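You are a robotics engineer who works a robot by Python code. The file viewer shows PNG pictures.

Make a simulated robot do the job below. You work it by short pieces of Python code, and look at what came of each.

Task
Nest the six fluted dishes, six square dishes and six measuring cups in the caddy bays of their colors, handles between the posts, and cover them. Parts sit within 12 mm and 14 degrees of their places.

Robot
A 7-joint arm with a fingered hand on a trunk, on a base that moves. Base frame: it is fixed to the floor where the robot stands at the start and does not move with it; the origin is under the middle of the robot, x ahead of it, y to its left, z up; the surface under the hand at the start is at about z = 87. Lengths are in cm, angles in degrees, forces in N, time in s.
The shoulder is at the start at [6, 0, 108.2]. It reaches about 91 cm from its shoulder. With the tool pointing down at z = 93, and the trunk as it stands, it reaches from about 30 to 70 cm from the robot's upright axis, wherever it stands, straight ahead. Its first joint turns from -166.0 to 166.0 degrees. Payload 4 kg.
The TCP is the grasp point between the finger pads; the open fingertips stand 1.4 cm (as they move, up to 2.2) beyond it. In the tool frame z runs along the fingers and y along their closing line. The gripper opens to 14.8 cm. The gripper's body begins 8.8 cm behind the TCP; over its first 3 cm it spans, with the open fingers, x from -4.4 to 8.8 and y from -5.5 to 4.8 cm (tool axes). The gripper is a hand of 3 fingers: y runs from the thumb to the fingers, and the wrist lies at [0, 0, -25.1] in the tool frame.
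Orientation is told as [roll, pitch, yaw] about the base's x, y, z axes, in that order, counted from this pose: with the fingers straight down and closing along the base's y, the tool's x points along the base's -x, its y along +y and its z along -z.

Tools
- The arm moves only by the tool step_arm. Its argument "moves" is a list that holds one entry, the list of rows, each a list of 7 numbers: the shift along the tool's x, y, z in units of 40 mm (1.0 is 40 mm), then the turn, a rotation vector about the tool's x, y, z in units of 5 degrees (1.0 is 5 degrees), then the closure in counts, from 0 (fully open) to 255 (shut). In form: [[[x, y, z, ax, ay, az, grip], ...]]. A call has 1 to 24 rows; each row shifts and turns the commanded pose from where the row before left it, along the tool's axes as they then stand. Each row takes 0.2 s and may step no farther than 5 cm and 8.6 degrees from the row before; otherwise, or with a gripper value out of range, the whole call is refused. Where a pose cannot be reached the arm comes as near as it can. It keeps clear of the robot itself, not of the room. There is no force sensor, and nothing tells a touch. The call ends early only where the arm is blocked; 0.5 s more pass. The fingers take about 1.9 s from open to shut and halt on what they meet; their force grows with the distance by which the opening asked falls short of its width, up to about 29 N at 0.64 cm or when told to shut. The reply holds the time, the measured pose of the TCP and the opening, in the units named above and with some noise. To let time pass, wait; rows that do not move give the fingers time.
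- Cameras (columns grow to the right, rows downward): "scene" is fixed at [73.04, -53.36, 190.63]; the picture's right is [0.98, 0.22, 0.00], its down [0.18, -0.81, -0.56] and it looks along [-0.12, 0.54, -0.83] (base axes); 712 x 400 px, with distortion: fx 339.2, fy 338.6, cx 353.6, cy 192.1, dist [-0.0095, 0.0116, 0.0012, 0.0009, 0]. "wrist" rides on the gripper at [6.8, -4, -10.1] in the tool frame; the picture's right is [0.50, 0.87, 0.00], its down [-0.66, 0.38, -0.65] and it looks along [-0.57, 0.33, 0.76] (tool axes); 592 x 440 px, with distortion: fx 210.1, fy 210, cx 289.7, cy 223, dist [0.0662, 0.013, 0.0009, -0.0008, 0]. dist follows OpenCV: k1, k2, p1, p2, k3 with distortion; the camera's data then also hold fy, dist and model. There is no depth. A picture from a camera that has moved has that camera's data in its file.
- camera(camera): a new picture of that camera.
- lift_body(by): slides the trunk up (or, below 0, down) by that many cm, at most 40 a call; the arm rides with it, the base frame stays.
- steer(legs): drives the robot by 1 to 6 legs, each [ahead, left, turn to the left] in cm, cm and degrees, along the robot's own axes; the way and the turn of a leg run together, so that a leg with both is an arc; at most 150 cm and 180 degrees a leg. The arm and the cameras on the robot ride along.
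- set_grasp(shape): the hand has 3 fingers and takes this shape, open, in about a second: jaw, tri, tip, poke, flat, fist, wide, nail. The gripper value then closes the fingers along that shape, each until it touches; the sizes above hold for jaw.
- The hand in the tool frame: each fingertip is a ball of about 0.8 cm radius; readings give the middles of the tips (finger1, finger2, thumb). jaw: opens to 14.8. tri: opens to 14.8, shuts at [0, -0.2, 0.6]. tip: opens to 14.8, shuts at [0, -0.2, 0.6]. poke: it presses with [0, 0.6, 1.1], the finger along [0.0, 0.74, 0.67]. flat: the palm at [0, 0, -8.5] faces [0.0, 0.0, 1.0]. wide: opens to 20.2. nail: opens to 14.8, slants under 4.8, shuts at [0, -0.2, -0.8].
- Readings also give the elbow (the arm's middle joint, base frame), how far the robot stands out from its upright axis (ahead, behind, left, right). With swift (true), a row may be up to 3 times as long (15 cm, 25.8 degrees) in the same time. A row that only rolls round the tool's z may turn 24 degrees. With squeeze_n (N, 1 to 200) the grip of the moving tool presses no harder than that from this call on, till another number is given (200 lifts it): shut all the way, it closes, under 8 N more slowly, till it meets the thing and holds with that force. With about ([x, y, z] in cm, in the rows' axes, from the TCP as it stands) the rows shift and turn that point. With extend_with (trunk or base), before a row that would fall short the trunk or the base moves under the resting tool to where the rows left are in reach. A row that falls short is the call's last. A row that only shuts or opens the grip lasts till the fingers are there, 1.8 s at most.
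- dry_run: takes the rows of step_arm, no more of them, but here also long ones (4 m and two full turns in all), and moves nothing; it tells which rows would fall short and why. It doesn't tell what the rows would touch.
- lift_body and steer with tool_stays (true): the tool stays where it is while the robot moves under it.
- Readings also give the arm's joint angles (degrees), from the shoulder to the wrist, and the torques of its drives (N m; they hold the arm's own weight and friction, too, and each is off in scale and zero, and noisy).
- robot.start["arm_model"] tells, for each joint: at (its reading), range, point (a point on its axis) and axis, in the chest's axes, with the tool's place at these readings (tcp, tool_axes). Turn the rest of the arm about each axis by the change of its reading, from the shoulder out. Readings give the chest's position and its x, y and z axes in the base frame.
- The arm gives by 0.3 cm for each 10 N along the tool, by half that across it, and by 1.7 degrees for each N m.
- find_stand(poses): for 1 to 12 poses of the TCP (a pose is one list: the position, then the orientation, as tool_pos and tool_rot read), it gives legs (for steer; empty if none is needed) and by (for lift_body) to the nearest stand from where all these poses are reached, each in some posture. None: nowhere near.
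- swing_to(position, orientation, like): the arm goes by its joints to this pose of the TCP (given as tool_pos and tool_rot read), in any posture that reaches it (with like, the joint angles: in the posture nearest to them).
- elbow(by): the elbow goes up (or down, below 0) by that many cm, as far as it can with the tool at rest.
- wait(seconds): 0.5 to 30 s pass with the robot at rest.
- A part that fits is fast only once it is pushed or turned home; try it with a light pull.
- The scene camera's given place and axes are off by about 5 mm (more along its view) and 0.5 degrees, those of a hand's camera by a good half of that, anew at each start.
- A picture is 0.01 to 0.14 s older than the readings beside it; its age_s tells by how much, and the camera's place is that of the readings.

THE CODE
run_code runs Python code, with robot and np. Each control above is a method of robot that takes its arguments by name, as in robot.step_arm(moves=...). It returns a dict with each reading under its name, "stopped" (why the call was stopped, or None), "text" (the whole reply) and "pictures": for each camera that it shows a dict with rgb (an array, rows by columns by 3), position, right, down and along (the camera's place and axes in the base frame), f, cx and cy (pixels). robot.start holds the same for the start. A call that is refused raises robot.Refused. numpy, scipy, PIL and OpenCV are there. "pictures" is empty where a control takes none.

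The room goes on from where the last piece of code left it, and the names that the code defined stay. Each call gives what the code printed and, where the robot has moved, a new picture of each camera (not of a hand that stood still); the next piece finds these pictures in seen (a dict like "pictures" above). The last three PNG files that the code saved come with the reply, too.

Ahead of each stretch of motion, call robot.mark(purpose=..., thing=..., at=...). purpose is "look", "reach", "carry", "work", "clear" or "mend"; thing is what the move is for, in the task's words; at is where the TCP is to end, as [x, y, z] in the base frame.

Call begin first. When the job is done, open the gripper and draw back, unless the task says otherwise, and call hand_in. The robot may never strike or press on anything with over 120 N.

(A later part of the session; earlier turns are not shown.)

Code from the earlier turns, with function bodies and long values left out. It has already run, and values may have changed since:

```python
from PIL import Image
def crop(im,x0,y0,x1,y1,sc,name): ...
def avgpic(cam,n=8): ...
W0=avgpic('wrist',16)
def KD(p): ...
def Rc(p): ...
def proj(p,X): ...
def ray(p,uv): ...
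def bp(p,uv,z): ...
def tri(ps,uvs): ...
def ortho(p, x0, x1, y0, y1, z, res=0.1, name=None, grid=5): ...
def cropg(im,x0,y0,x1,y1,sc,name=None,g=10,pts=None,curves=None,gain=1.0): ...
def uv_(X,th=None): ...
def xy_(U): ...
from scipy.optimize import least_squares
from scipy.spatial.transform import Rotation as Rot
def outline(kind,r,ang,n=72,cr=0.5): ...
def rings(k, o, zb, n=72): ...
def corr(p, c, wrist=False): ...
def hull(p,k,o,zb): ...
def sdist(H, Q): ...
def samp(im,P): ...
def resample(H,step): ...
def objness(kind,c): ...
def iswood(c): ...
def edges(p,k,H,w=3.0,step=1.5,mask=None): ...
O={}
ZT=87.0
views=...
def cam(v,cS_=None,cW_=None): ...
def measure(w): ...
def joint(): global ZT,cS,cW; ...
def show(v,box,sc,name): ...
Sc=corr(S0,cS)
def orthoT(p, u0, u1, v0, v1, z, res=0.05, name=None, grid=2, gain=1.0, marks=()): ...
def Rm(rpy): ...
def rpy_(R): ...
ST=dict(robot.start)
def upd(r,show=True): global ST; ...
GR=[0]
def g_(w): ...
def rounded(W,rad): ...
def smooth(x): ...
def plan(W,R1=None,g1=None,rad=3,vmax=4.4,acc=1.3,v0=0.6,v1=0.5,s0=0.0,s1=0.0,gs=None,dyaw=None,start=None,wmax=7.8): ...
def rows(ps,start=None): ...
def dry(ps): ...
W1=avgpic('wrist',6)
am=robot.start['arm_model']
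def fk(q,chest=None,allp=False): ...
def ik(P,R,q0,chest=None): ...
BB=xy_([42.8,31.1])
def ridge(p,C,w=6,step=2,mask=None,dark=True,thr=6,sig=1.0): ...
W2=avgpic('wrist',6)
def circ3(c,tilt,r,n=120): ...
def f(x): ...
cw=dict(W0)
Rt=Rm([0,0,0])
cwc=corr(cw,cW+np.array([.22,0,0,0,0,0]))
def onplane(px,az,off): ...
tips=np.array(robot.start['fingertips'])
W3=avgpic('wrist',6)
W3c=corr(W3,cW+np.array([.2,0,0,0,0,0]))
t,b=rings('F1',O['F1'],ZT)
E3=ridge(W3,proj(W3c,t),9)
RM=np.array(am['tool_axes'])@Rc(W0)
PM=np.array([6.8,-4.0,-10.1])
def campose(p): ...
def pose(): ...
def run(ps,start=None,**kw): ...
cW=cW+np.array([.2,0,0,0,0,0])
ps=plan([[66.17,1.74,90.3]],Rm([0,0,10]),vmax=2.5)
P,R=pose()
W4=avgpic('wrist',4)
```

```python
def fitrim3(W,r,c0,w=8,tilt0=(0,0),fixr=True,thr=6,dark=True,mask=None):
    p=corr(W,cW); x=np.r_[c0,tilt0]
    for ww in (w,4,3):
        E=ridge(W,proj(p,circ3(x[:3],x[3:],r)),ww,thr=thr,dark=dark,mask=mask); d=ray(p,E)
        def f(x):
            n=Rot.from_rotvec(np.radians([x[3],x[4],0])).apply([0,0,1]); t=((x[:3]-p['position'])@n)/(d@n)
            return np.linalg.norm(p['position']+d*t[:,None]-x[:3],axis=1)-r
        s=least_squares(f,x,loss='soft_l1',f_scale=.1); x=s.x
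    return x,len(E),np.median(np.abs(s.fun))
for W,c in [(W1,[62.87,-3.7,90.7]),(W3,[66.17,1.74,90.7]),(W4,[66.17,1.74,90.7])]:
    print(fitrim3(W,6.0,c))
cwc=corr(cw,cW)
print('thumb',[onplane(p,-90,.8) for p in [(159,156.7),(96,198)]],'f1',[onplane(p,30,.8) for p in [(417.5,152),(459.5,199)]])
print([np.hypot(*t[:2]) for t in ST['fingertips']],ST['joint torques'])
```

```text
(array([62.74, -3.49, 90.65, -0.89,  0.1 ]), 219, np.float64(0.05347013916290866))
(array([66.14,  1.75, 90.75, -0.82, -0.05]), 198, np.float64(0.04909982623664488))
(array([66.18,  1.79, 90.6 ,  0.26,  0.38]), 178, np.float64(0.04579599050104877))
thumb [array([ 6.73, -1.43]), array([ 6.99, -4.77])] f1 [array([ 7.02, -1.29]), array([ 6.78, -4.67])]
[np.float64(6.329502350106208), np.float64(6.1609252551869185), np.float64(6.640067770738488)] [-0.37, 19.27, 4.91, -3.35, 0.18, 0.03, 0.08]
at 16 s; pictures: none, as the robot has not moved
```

```python
def inhand(W,x):
    P,R=campose(W); n=Rot.from_rotvec(np.radians([x[3],x[4],0])).apply([0,0,1]); return R.T@(x[:3]-P),np.degrees((R.T@n)[:2])
x,_,_=fitrim3(W4,6.0,[66.17,1.74,90.7]); print(inhand(W4,x))
robot.mark(purpose='carry',thing='largest fluted dish',at=[float(BB[0]),float(BB[1]),91.0])
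P,R=pose()
run(plan([P+[-0.3,0,5.5]],Rm([0,0,10]),vmax=1.8,v0=0.4))
W5=avgpic('wrist',4)
x,n,e=fitrim3(W5,6.0,campose(W5)[0]+[0,0,.45]); print(x,n,e,inhand(W5,x))
```

```text
(array([-0.08,  0.02, -0.46]), array([-0.07, -0.37]))
t 17.5 pos [65.76, 1.7, 95.73] uv [ 62.   -21.98] rot [0.2, -0.4, 10.3] w 11.81 stop None 
  tips [[5.82, 3.33, 0.69], [-5.7, 3.24, 0.55], [0.01, -6.7, 0.62]] q [-155.8, -61.9, -118.7, 59.1, -51.1, 82.5, -75.2] base [0.1, 0.32, 0.2] trunk [-51.7, 7.3]
  cam pose [65.85  1.71 95.67] [ 0.1  -0.3  10.19] err [ 0.05 -0.05  0.03] g 53
[ 66.22   0.98  93.52 -24.57   2.59] 66 0.0841941021679582 (array([-0.22, -0.77,  2.14]), array([-6.94, 23.08]))
at 18 s; pictures: scene, wrist
```

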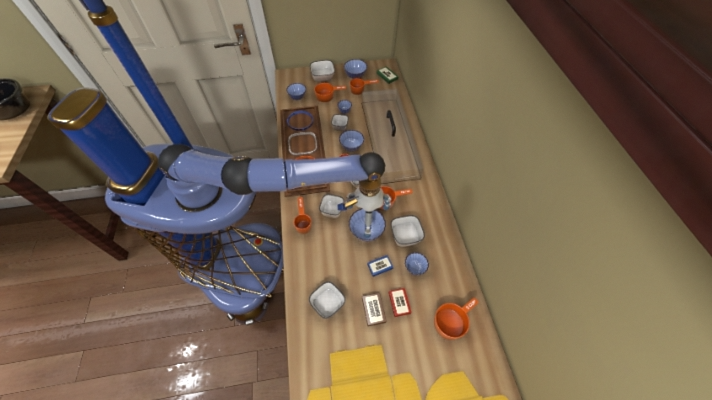

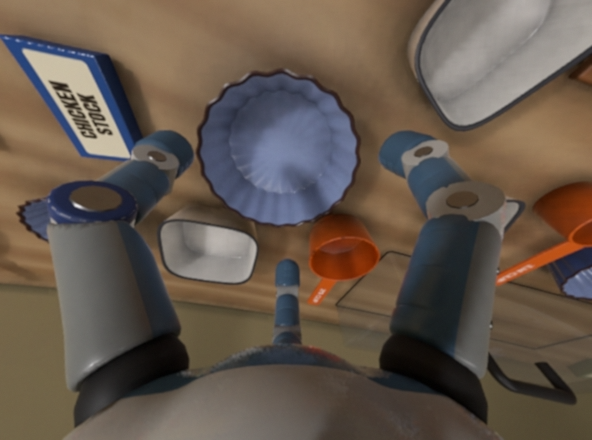

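```python
def fitrim(W,c0,z,r0,w=9,thr=6,dark=True,mask=None,fixr=False):
    p=corr(W,cW); x=np.r_[c0[:2],r0]
    for ww in (w,4,3):
        E=ridge(W,proj(p,circ3(np.r_[x[:2],z],(0,0),x[2])),ww,thr=thr,dark=dark,mask=mask); X=bp(p,E,z)
        s=least_squares(lambda o:np.r_[np.hypot(X[:,0]-o[0],X[:,1]-o[1])-o[2],(o[2]-r0)*(30 if fixr else 0.01)],x,loss='soft_l1',f_scale=.1); x=s.x
    return x,E,np.median(np.abs(s.fun))
x,E,e=fitrim(W5,[66.5,1.0],90.65,6.0,w=12); print(x,len(E),e)
O['F1'][:2]=x[:2]
robot.mark(purpose='mend',thing='largest fluted dish',at=[float(x[0]),float(x[1]),90.1])
P,R=pose()
ps=plan([[x[0],x[1],93.6],[x[0],x[1],90.1]],Rm([0,0,10]),g_(13.6),vmax=1.5,gs=(0,5.4),s1=3)
print(len(ps))
run(ps)
P,R=pose()
run([(P,R,g_(10.8))],start=(P,R))
W6=avgpic('wrist',4)
x,n,e=fitrim3(W6,6.0,campose(W6)[0]+[0,0,.55]); print(x,n,e,inhand(W6,x))
print([np.hypot(*t[:2]) for t in ST['fingertips']])
cropg(W6['rgb'],60,60,520,380,3,'a.png',g=20)
```

```text
[66.03  1.02  6.  ] 188 0.04969157886758957
5
t 19.0 pos [66.02, 1.06, 90.16] uv [ 62.01 -22.67] rot [0.1, -0.3, 9.8] w 13.46 stop None 
  tips [[6.58, 3.74, 0.57], [-6.64, 3.82, 0.64], [0.01, -7.61, 0.55]] q [-154.8, -66.0, -120.3, 62.1, -53.8, 77.2, -73.6] base [0.1, 0.32, 0.2] trunk [-51.7, 7.3]
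  cam pose [65.86  1.07 90.07] [ 0.02 -0.11  9.82] err [-0.17  0.05 -0.03] g 21
t 20.3 pos [66.01, 1.08, 90.32] uv [ 62.01 -22.65] rot [0.1, -0.3, 9.8] w 11.12 stop None 
  tips [[5.45, 2.99, 0.65], [-5.44, 3.0, 0.55], [0.01, -6.58, 0.65]] q [-154.8, -65.9, -120.3, 62.2, -53.8, 77.2, -73.6] base [0.1, 0.32, 0.2] trunk [-51.7, 7.3]
  cam pose [65.82  1.04 90.29] [-0.01 -0.17  9.82] err [-0.04 -0.02  0.22] g 69
[65.96  1.08 90.72  0.14  0.21] 179 0.0466650908610271 (array([-0.15,  0.01, -0.44]), array([-0.35, -0.19]))
[np.float64(6.216317237722026), np.float64(6.21237474722831), np.float64(6.580007598779807)]
at 20 s; pictures: scene, wrist, a.png
```

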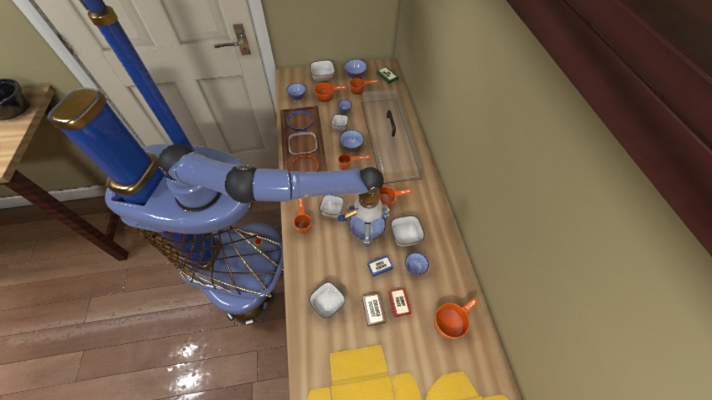

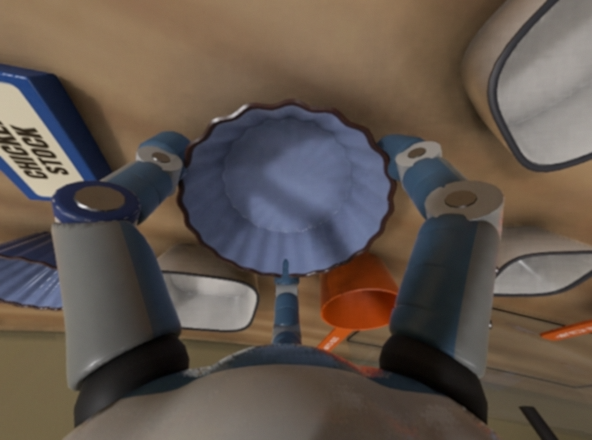

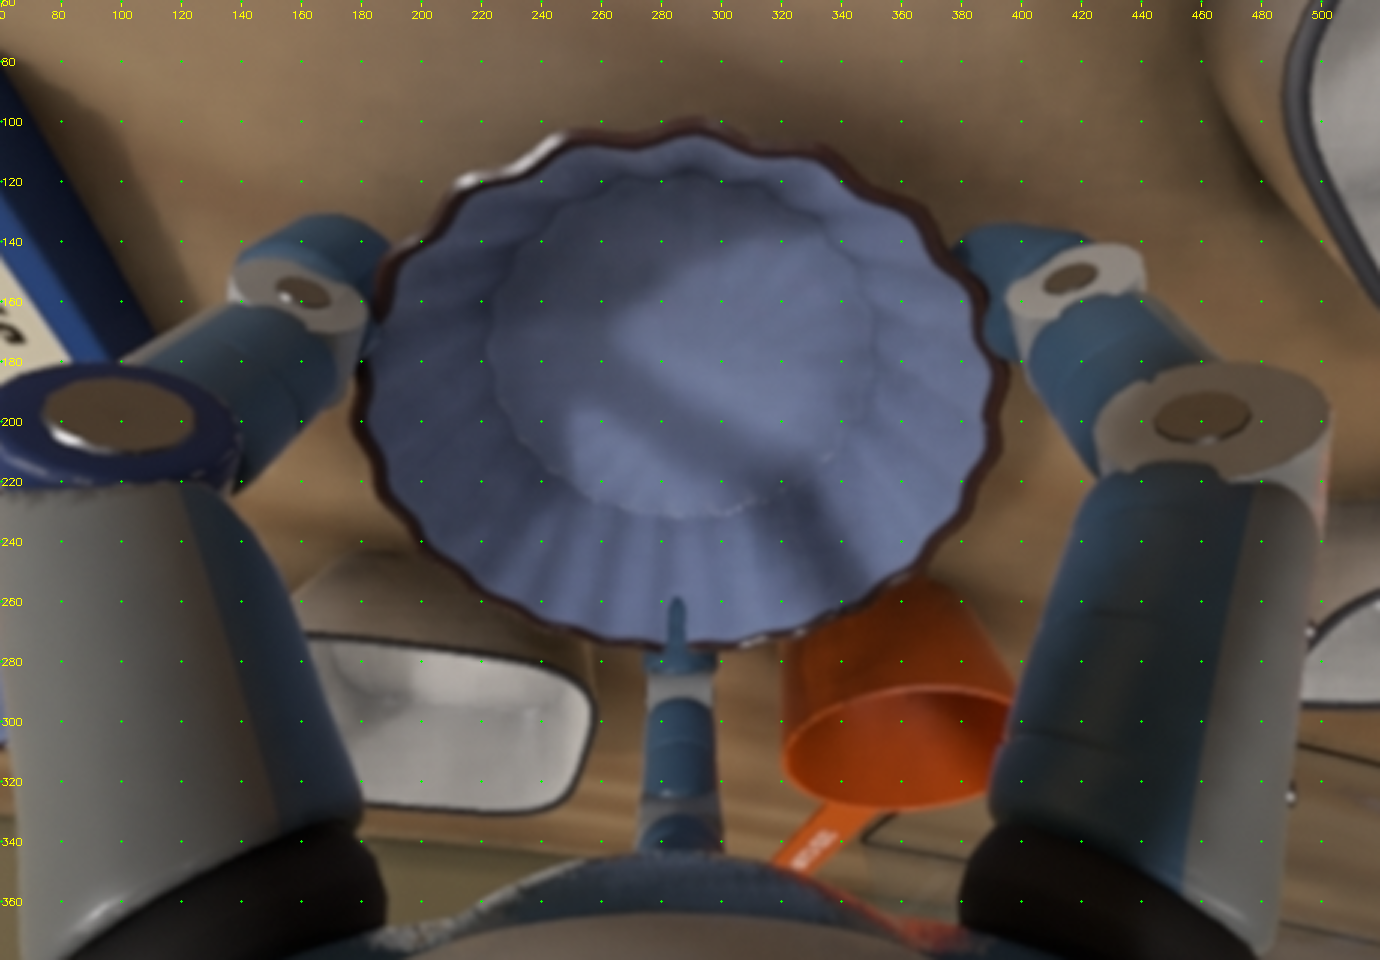

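```python
print(ST['joint torques'])
robot.mark(purpose='carry',thing='largest fluted dish',at=[float(BB[0]),float(BB[1]),91.0])
P,R=pose()
run(plan([P+[0,0,2.5]],R,vmax=0.9,v0=0.4))
W7=avgpic('wrist',4)
x,n,e=fitrim3(W7,6.0,campose(W7)[0]+[0,0,.45]); print(x,n,e,inhand(W7,x))
print([np.hypot(*t[:2]) for t in ST['fingertips']],ST['joint torques'])
```

```text
[-0.32, 18.94, 4.94, -3.57, 0.19, 0.04, 0.03]
t 21.3 pos [66.02, 1.12, 92.55] uv [ 62.04 -22.61] rot [0.2, -0.3, 9.8] w 11.13 stop None 
  tips [[5.45, 2.99, 0.65], [-5.44, 3.0, 0.55], [0.01, -6.58, 0.65]] q [-154.7, -64.3, -119.2, 61.1, -53.0, 79.6, -74.2] base [0.1, 0.32, 0.2] trunk [-51.7, 7.3]
  cam pose [65.78  1.07 92.59] [ 0.03 -0.18  9.84] err [-0.04  0.03 -0.2 ] g 69
[65.91  1.09 93.02  0.28  0.24] 208 0.047906686198080806 (array([-0.14, -0.01, -0.43]), array([-0.37, -0.29]))
[np.float64(6.216317237722026), np.float64(6.21237474722831), np.float64(6.580007598779807)] [-0.34, 19.13, 5.36, -3.93, 0.19, 0.13, 0.04]
at 21 s; pictures: scene, wrist
```

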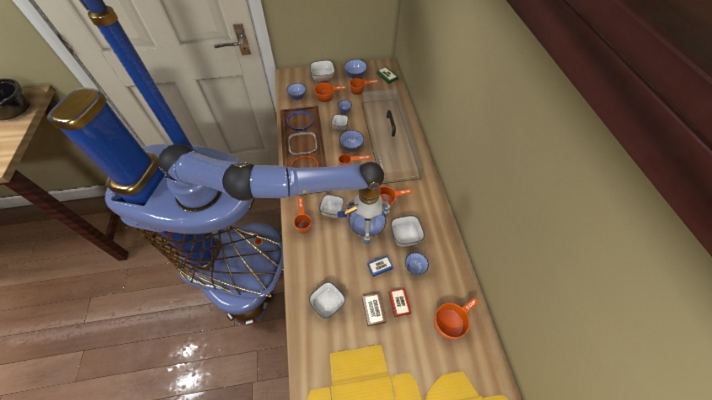

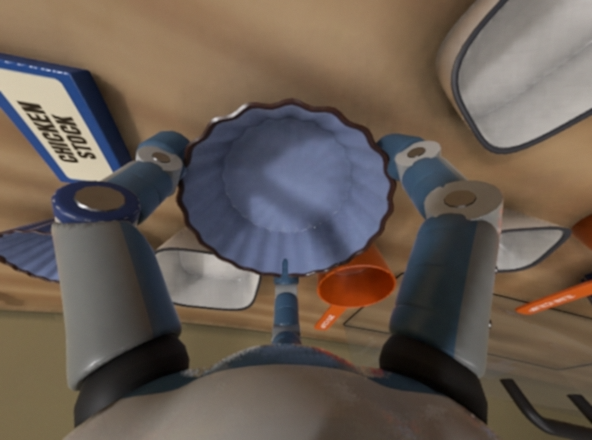

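```python
P,R=pose()
ps=plan([[P[0]-1,P[1],103],[35,9,109],[BB[0],BB[1]-1,104],[BB[0],BB[1],96.5]],Rm([0,0,30]),rad=5,vmax=4.0,s0=3,s1=3)
print(len(ps),dry(ps))
```

```text
23 every row is in reach
fingertips at the last pose, as now bent (base frame): [[22.8, 44.0, 96.1], [32.1, 49.5, 96.1], [32.2, 38.5, 96.0]]
at 21 s; pictures: scene, wrist
```

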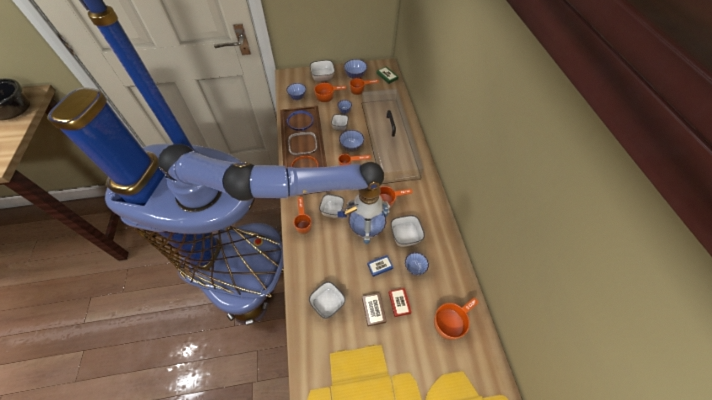

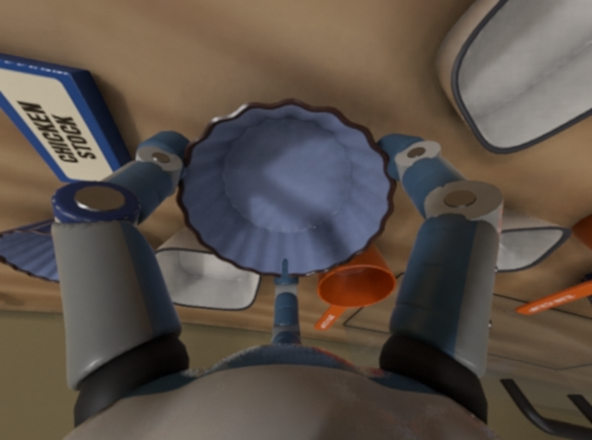

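```python
run(ps)
W8=avgpic('wrist',6); S8=avgpic('scene',4)
x,n,e=fitrim3(W8,6.0,campose(W8)[0]+[0,0,.45]); print(x,n,e,inhand(W8,x))
print(ST['stands out'])
orthoT(corr(W8,cW),30,66,8,66,88.3,0.05,'a.png',gain=1.3,marks=[uv_(circ3(np.r_[BB,88.3],(0,0),5.3))])
```

```text
t 26.7 pos [28.88, 44.27, 96.47] uv [42.83 30.98] rot [0.0, 0.0, 30.1] w 10.99 stop None 
  tips [[5.48, 2.66, 0.61], [-5.42, 2.72, 0.63], [-0.03, -6.87, 0.56]] q [-97.7, 41.0, -52.7, 90.8, 34.9, 65.9, -83.0] base [0.1, 0.32, 0.2] trunk [-51.7, 7.3]
  cam pose [28.91 44.17 96.49] [-0.18  0.11 30.1 ] err [ 0.1  -0.2  -0.01] g 69
[29.12 44.07 97.05 -0.62 -0.11] 163 0.043773732034050994 (array([-0.13, -0.19, -0.55]), array([-0.11,  0.41]))
[34.3, 28.5, 51.6, 26.1]
at 27 s; pictures: scene, wrist, a.png
```

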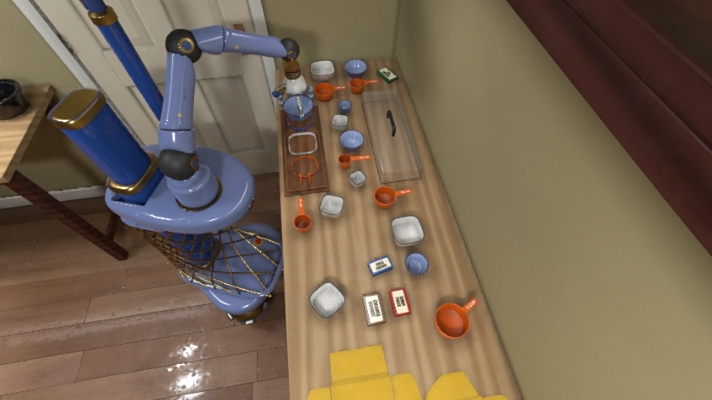

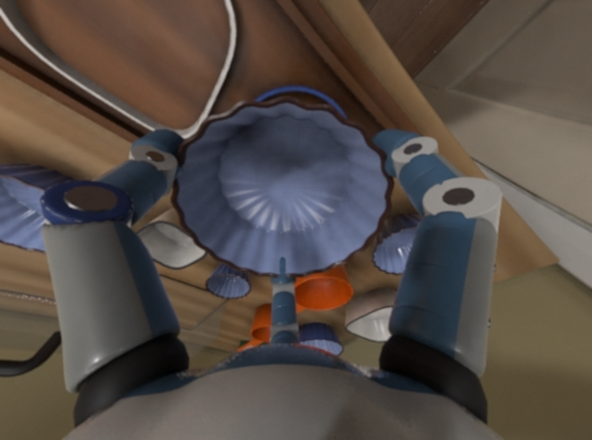

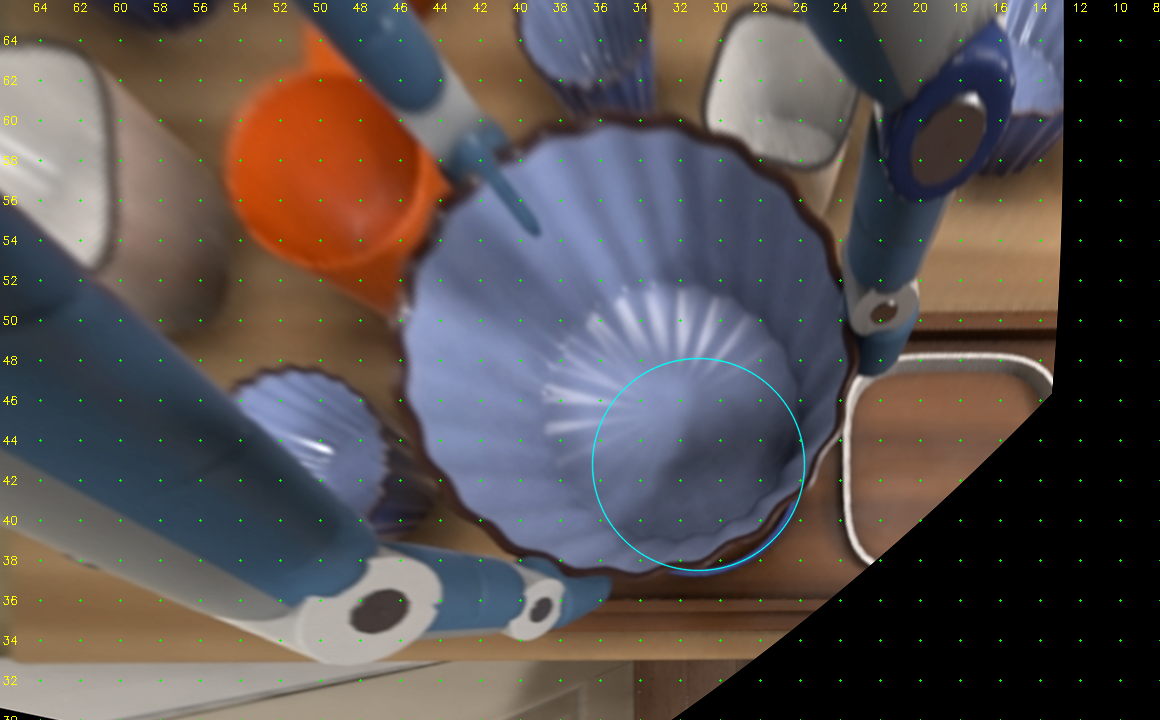

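```python
W8c=corr(W8,cW); print(uv_(W8c['position']))
orthoT(W8c,31,53,12,38,88.3,0.02,'a.png',gain=1.5,grid=1)
cropg(W8['rgb'],0,0,440,170,3.5,'b.png',g=20,gain=1.4)
```

```text
[ 36.52  25.98 106.85]
at 27 s; pictures: a.png, b.png
```

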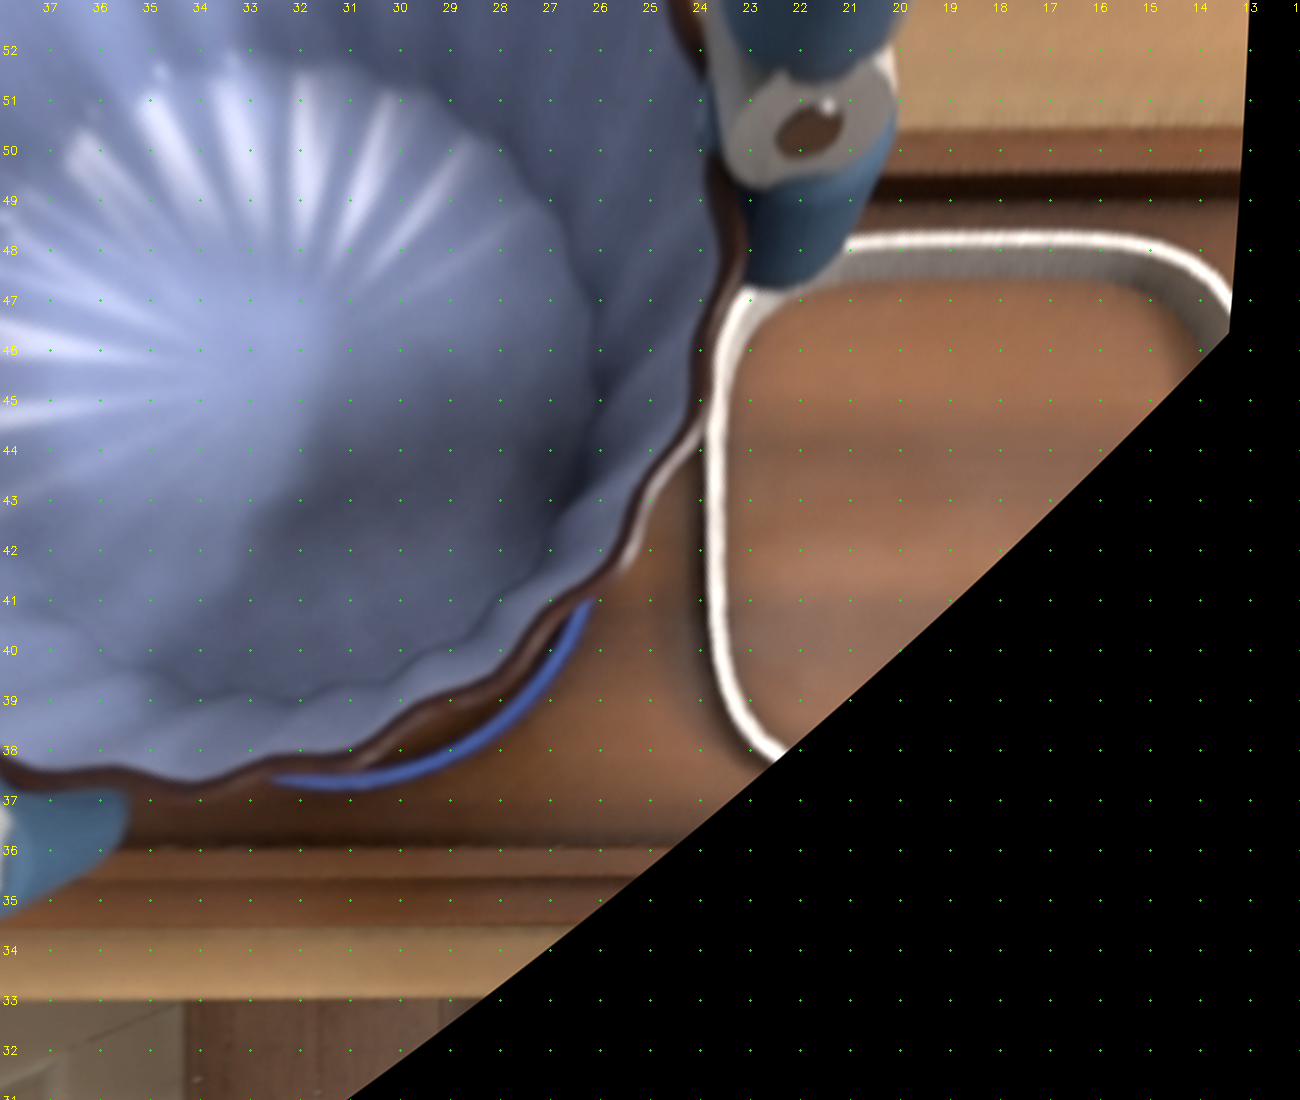

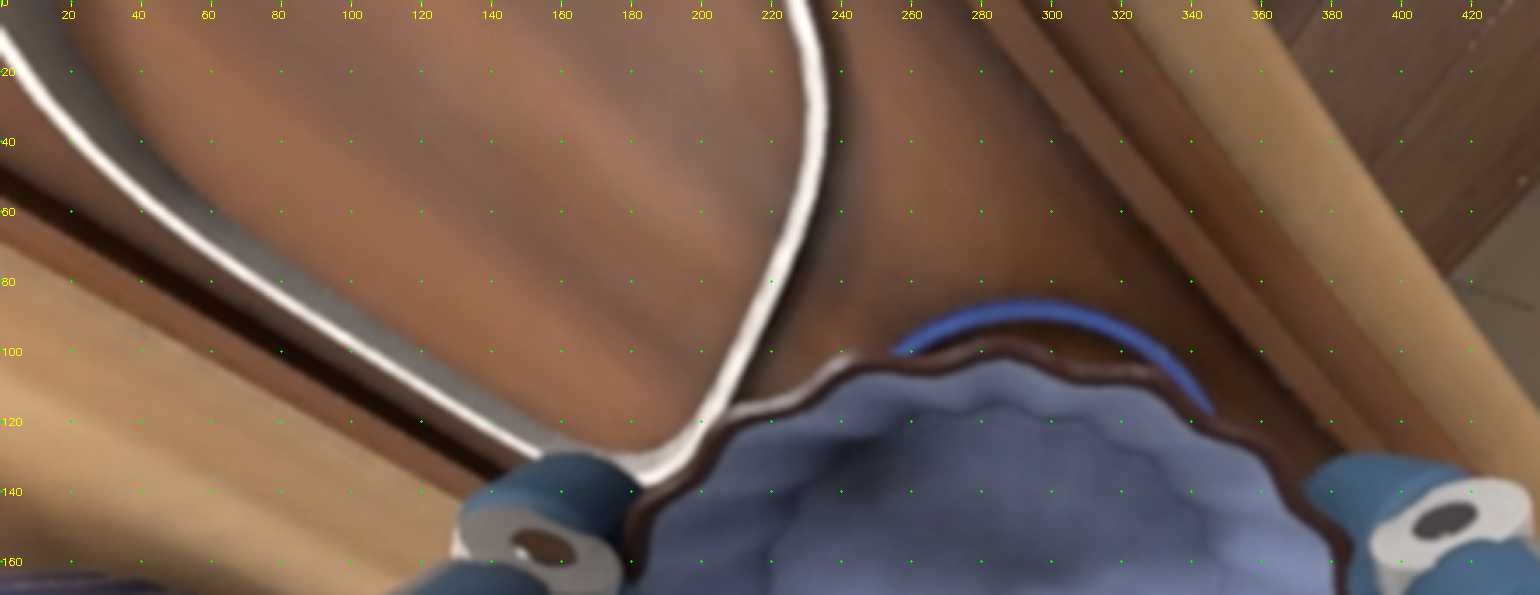

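```python
BB=xy_([42.7,31.05])
T=np.array([BB[0]-0.21,BB[1]+0.10,90.75])
run(plan([T+[0,0,2],T],Rm([0,0,30]),vmax=1.8,v1=0.3))
W9=avgpic('wrist',3)
x,n,e=fitrim3(W9,6.0,campose(W9)[0]+[0,0,.5]); print(x,uv_(x[:2]),n,e,inhand(W9,x))
```

```text
t 28.2 pos [28.45, 44.48, 90.86] uv [42.5  31.33] rot [0.0, 0.0, 30.2] w 11.02 stop None 
  tips [[5.48, 2.66, 0.61], [-5.42, 2.72, 0.63], [-0.07, -6.7, 0.59]] q [-96.3, 45.4, -49.1, 94.0, 38.8, 59.0, -85.3] base [0.1, 0.32, 0.2] trunk [-51.7, 7.3]
  cam pose [28.46 44.54 90.89] [-0.12 -0.04 30.18] err [-0.06  0.15  0.14] g 69
[28.65 44.53 91.41 -0.01 -0.37] [42.71 31.3 ] 204 0.052393363078281574 (array([-0.16, -0.11, -0.52]), array([0.27, 0.07]))
at 28 s; pictures: scene, wrist
```

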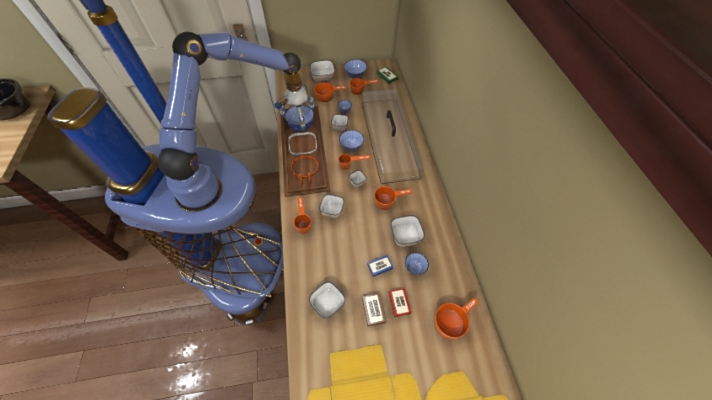

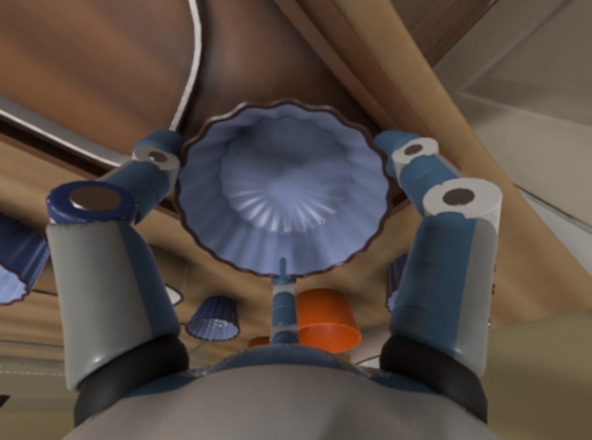

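```python
robot.mark(purpose='clear',thing='largest fluted dish',at=[30.5,47.5,100.0])
P,R=pose()
ps=[(P-[0,0,0.1],R,g_(11.0)),(P-[0,0,0.1],R,g_(13.3))]
ps=[(P,R,g_(13.3))]
GR[0]=g_(13.3)
ps+=plan([P+[0,0,5],[30.5,47.5,100.0]],Rm([0,0,30]),start=(P,R),vmax=3)
run(ps,start=(P,R))
W10=avgpic('wrist',6); S10=avgpic('scene',6)
x,n,e=fitrim3(W10,6.0,[28.65,44.5,91.3]); print(x,uv_(x[:2]),n,e)
views.append(dict(p=W10,cam='W',objs=[k for k in O if k!='F1'],mask=None))
show(views[-1],(0,0,592,440),2.5,'a.png')
```

```text
t 31.0 pos [30.54, 47.38, 100.13] uv [45.49 33.29] rot [0.2, 0.0, 30.1] w 13.33 stop None 
  tips [[6.43, 3.74, 0.55], [-6.47, 3.68, 0.64], [-0.04, -7.52, 0.61]] q [-92.9, 43.4, -51.4, 78.3, 34.3, 73.9, -79.9] base [0.1, 0.32, 0.2] trunk [-51.7, 7.3]
  cam pose [ 30.53  47.51 100.06] [ 0.2  -0.1  30.14] err [0.03 0.01 0.06] g 26
[28.7  44.72 91.94 -0.72  6.58] [42.82 31.46] 123 0.057999163353851024
at 31 s; pictures: scene, wrist, a.png
```

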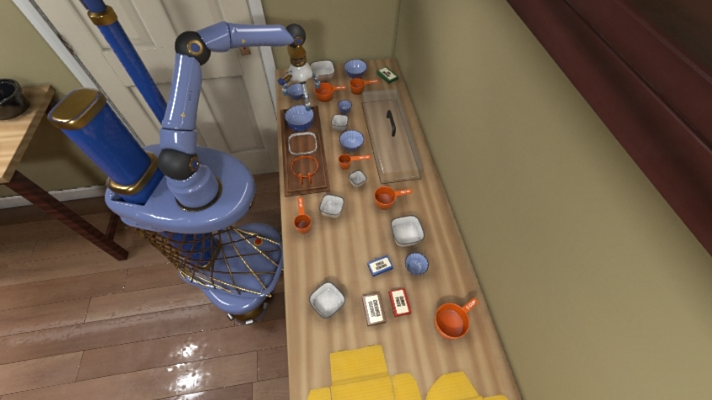

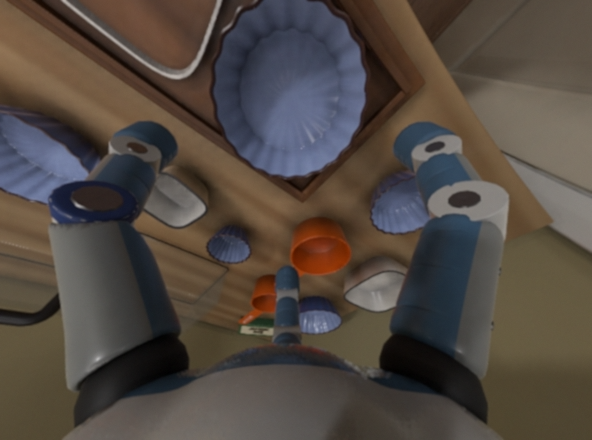

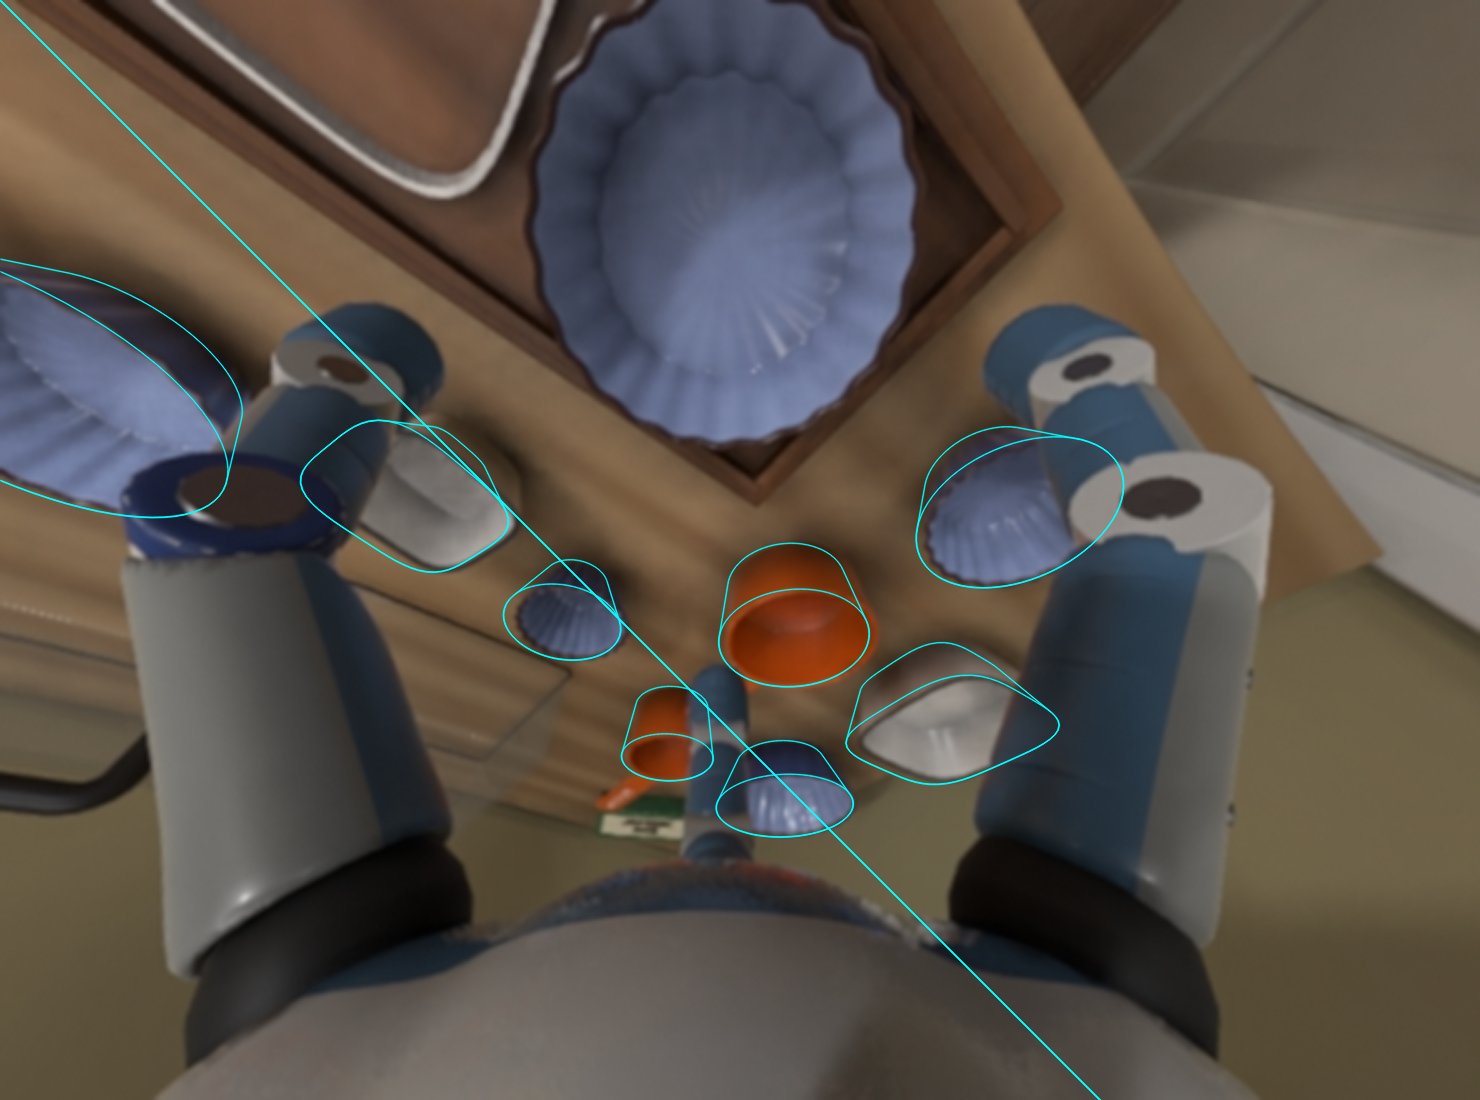

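```python
W10c=corr(W10,cW)
E=ridge(W10,proj(W10c,circ3(x[:3],x[3:],6.0)),5,thr=3)
C1_=circ3(x[:3],x[3:],6.0); C0_=circ3([28.65,44.53,91.35],(0,0),6.0)
a=cropg(W10['rgb'],180,0,440,220,4.5,g=0,pts=E[::2],curves=[proj(W10c,C0_)],gain=1.4)
b=cropg(W10['rgb'],180,0,440,220,4.5,g=0,curves=[proj(W10c,C1_)],gain=1.4)
Image.fromarray(a).save('a.png');Image.fromarray(b).save('b.png')
Image.fromarray(np.concatenate([cropg(S10['rgb'],275,95,325,145,12,g=0,curves=c,gain=1.3) for c in ([proj(Sc,C0_)],[proj(Sc,C1_)],[])],1)).save('c.png')
```

```text
at 31 s; pictures: a.png, b.png, c.png
```

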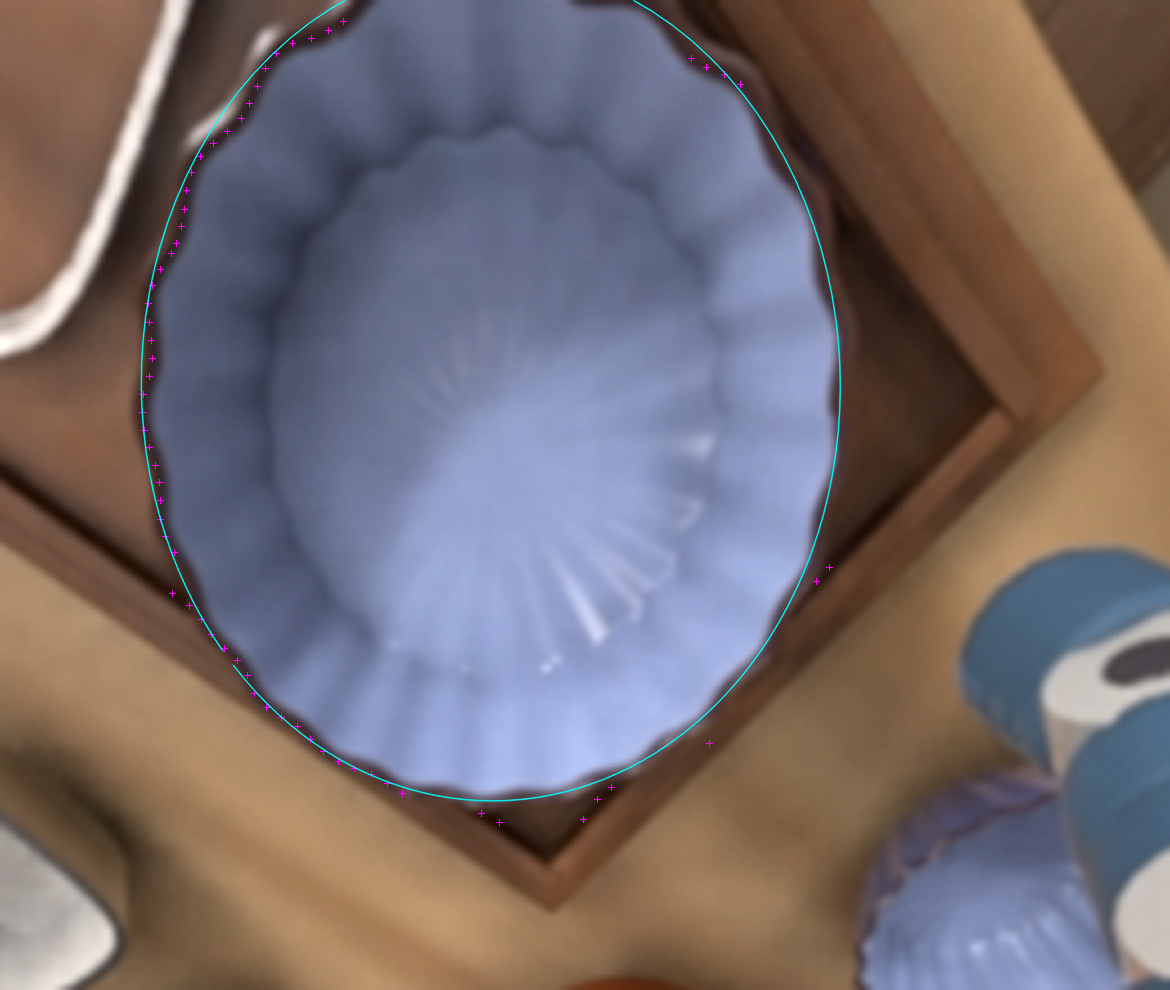

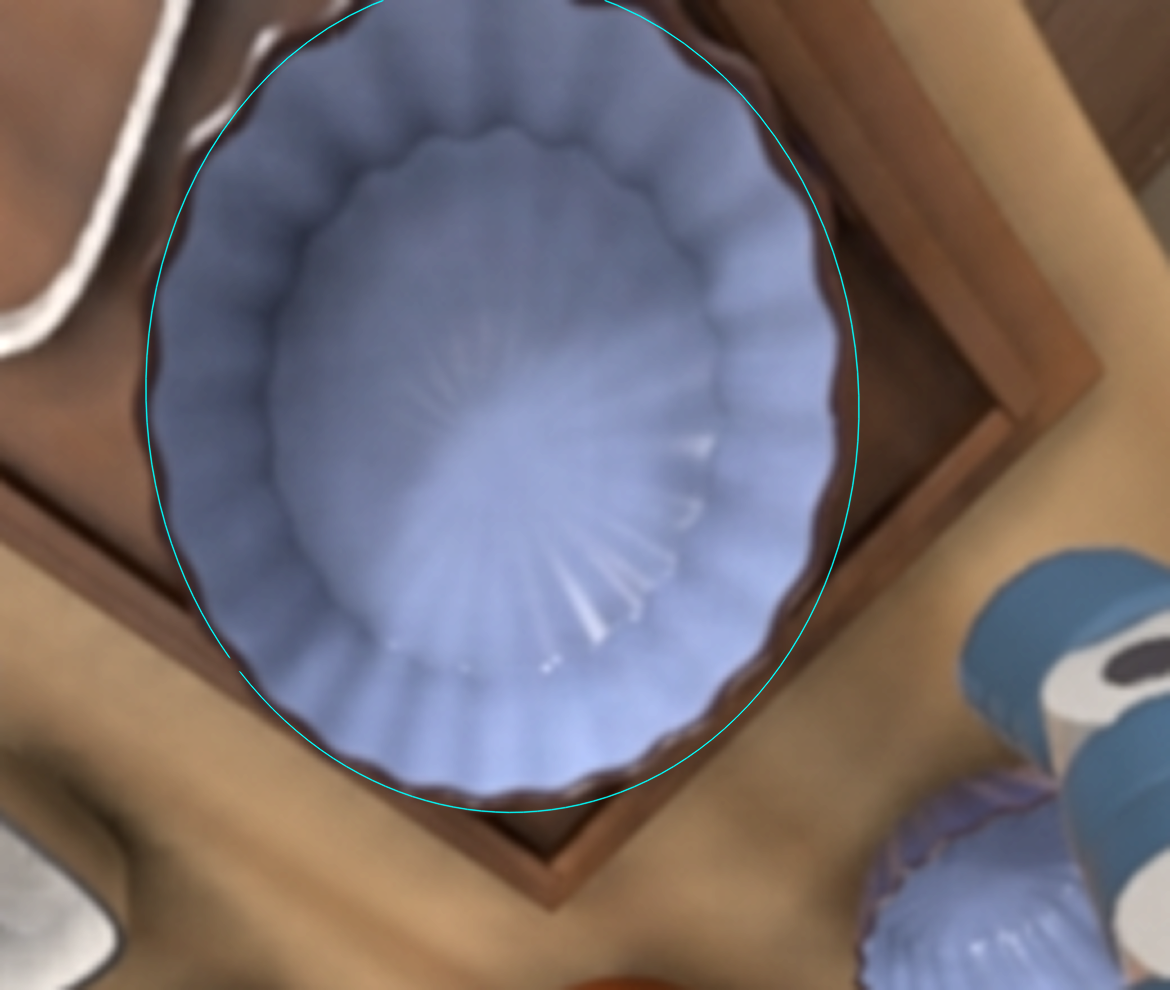

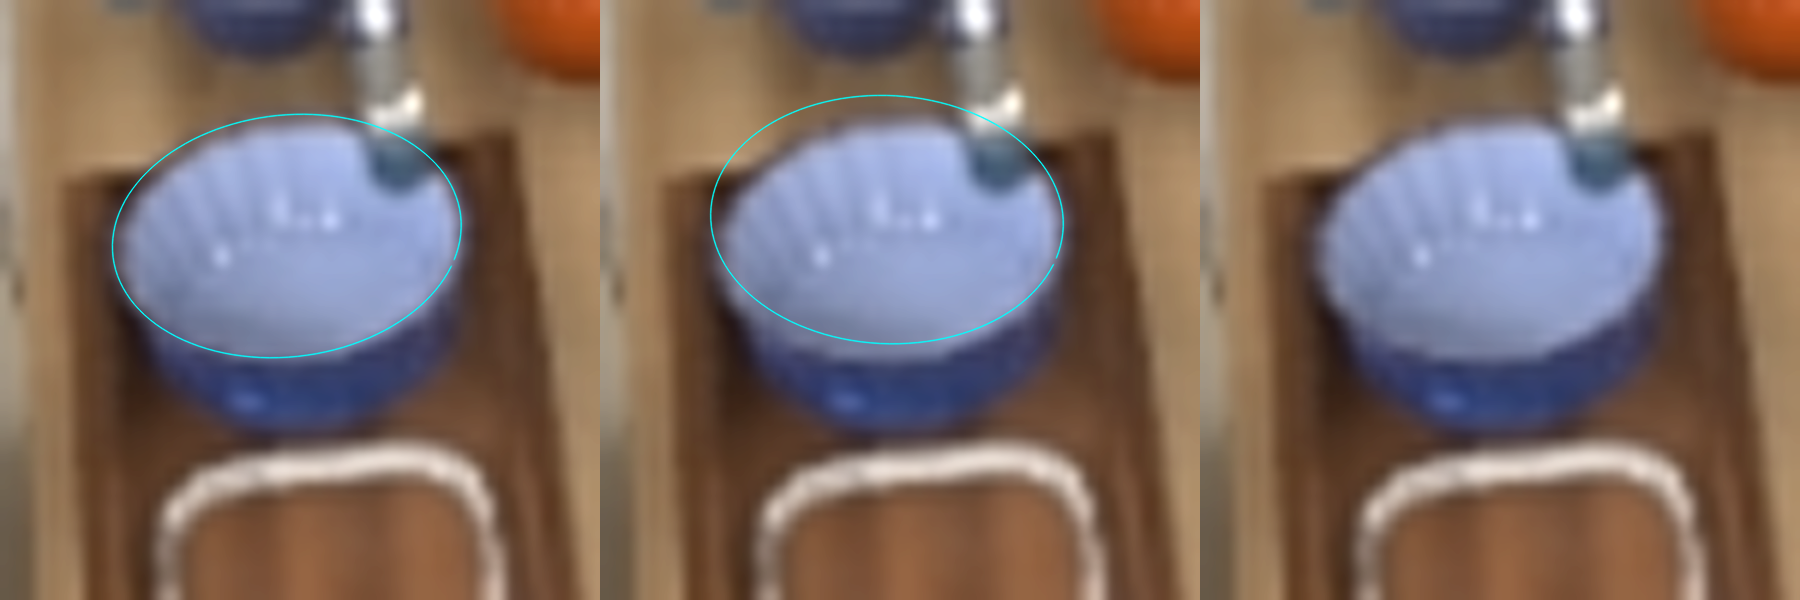

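```python
def leg_to(u,v,h):
    x0,y0,h0=ST['robot x, y, heading']; d=xy_([u,v])-[x0,y0]; th=np.radians(h-h0); a=np.radians(h0)+th/2
    k=1 if abs(th)<1e-6 else (th/2)/np.sin(th/2)
    return [float(k*(d[0]*np.cos(a)+d[1]*np.sin(a))),float(k*(-d[0]*np.sin(a)+d[1]*np.cos(a))),float(h-h0)]
STK={'F':np.array([28.65,44.53,91.35])}
robot.mark(purpose='reach',thing='second fluted dish',at=[44.45,82.0,90.2])
lg=leg_to(6.0,35,30); print(lg)
r=upd(robot.steer(legs=[lg],tool_stays=True))
print(r['text']); print(uv_(r['robot x, y, heading'][:2]))
```

```text
[2.215456295665502, 35.54777183280675, 29.8]
t 38.8 pos [30.2, 48.11, 100.1] uv [45.44 34.09] rot [0.2, 0.0, 30.7] w 13.33 stop None 
  tips [[6.43, 3.74, 0.55], [-6.47, 3.68, 0.64], [-0.04, -7.52, 0.61]] q [-58.0, 13.7, -78.4, 123.2, 16.6, 55.1, -119.8] base [-7.33, 35.01, 30.7] trunk [-51.8, 7.2]
time_s: 38.8
tool_pos: [30.2, 48.11, 100.1]
tool_rot: [0.2, 0.0, 30.7]
grip_width: 13.33
shape: jaw
fingertips: [[6.43, 3.74, 0.55], [-6.47, 3.68, 0.64], [-0.04, -7.52, 0.61]]
joint angles: [-58.0, 13.7, -78.4, 123.2, 16.6, 55.1, -119.8]
joint torques: [-0.09, -5.01, -1.61, -4.98, 0.16, -0.02, 0.04]
elbow: [2.01, 46.48, 141.11]
trunk travel left (down, up): [-51.8, 7.2]
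robot x, y, heading: [-7.33, 35.01, 30.7]
stands out: [46.9, 32.2, 33.7, 28.4]
chest position: [-7.3, 34.83, 108.3]
chest axes: [[0.8607, 0.5092, -0.0001], [-0.5092, 0.8607, 0.0001], [0.0001, -0.0001, 1.0]]
[ 5.7  35.31]
at 39 s; pictures: scene, wrist
```

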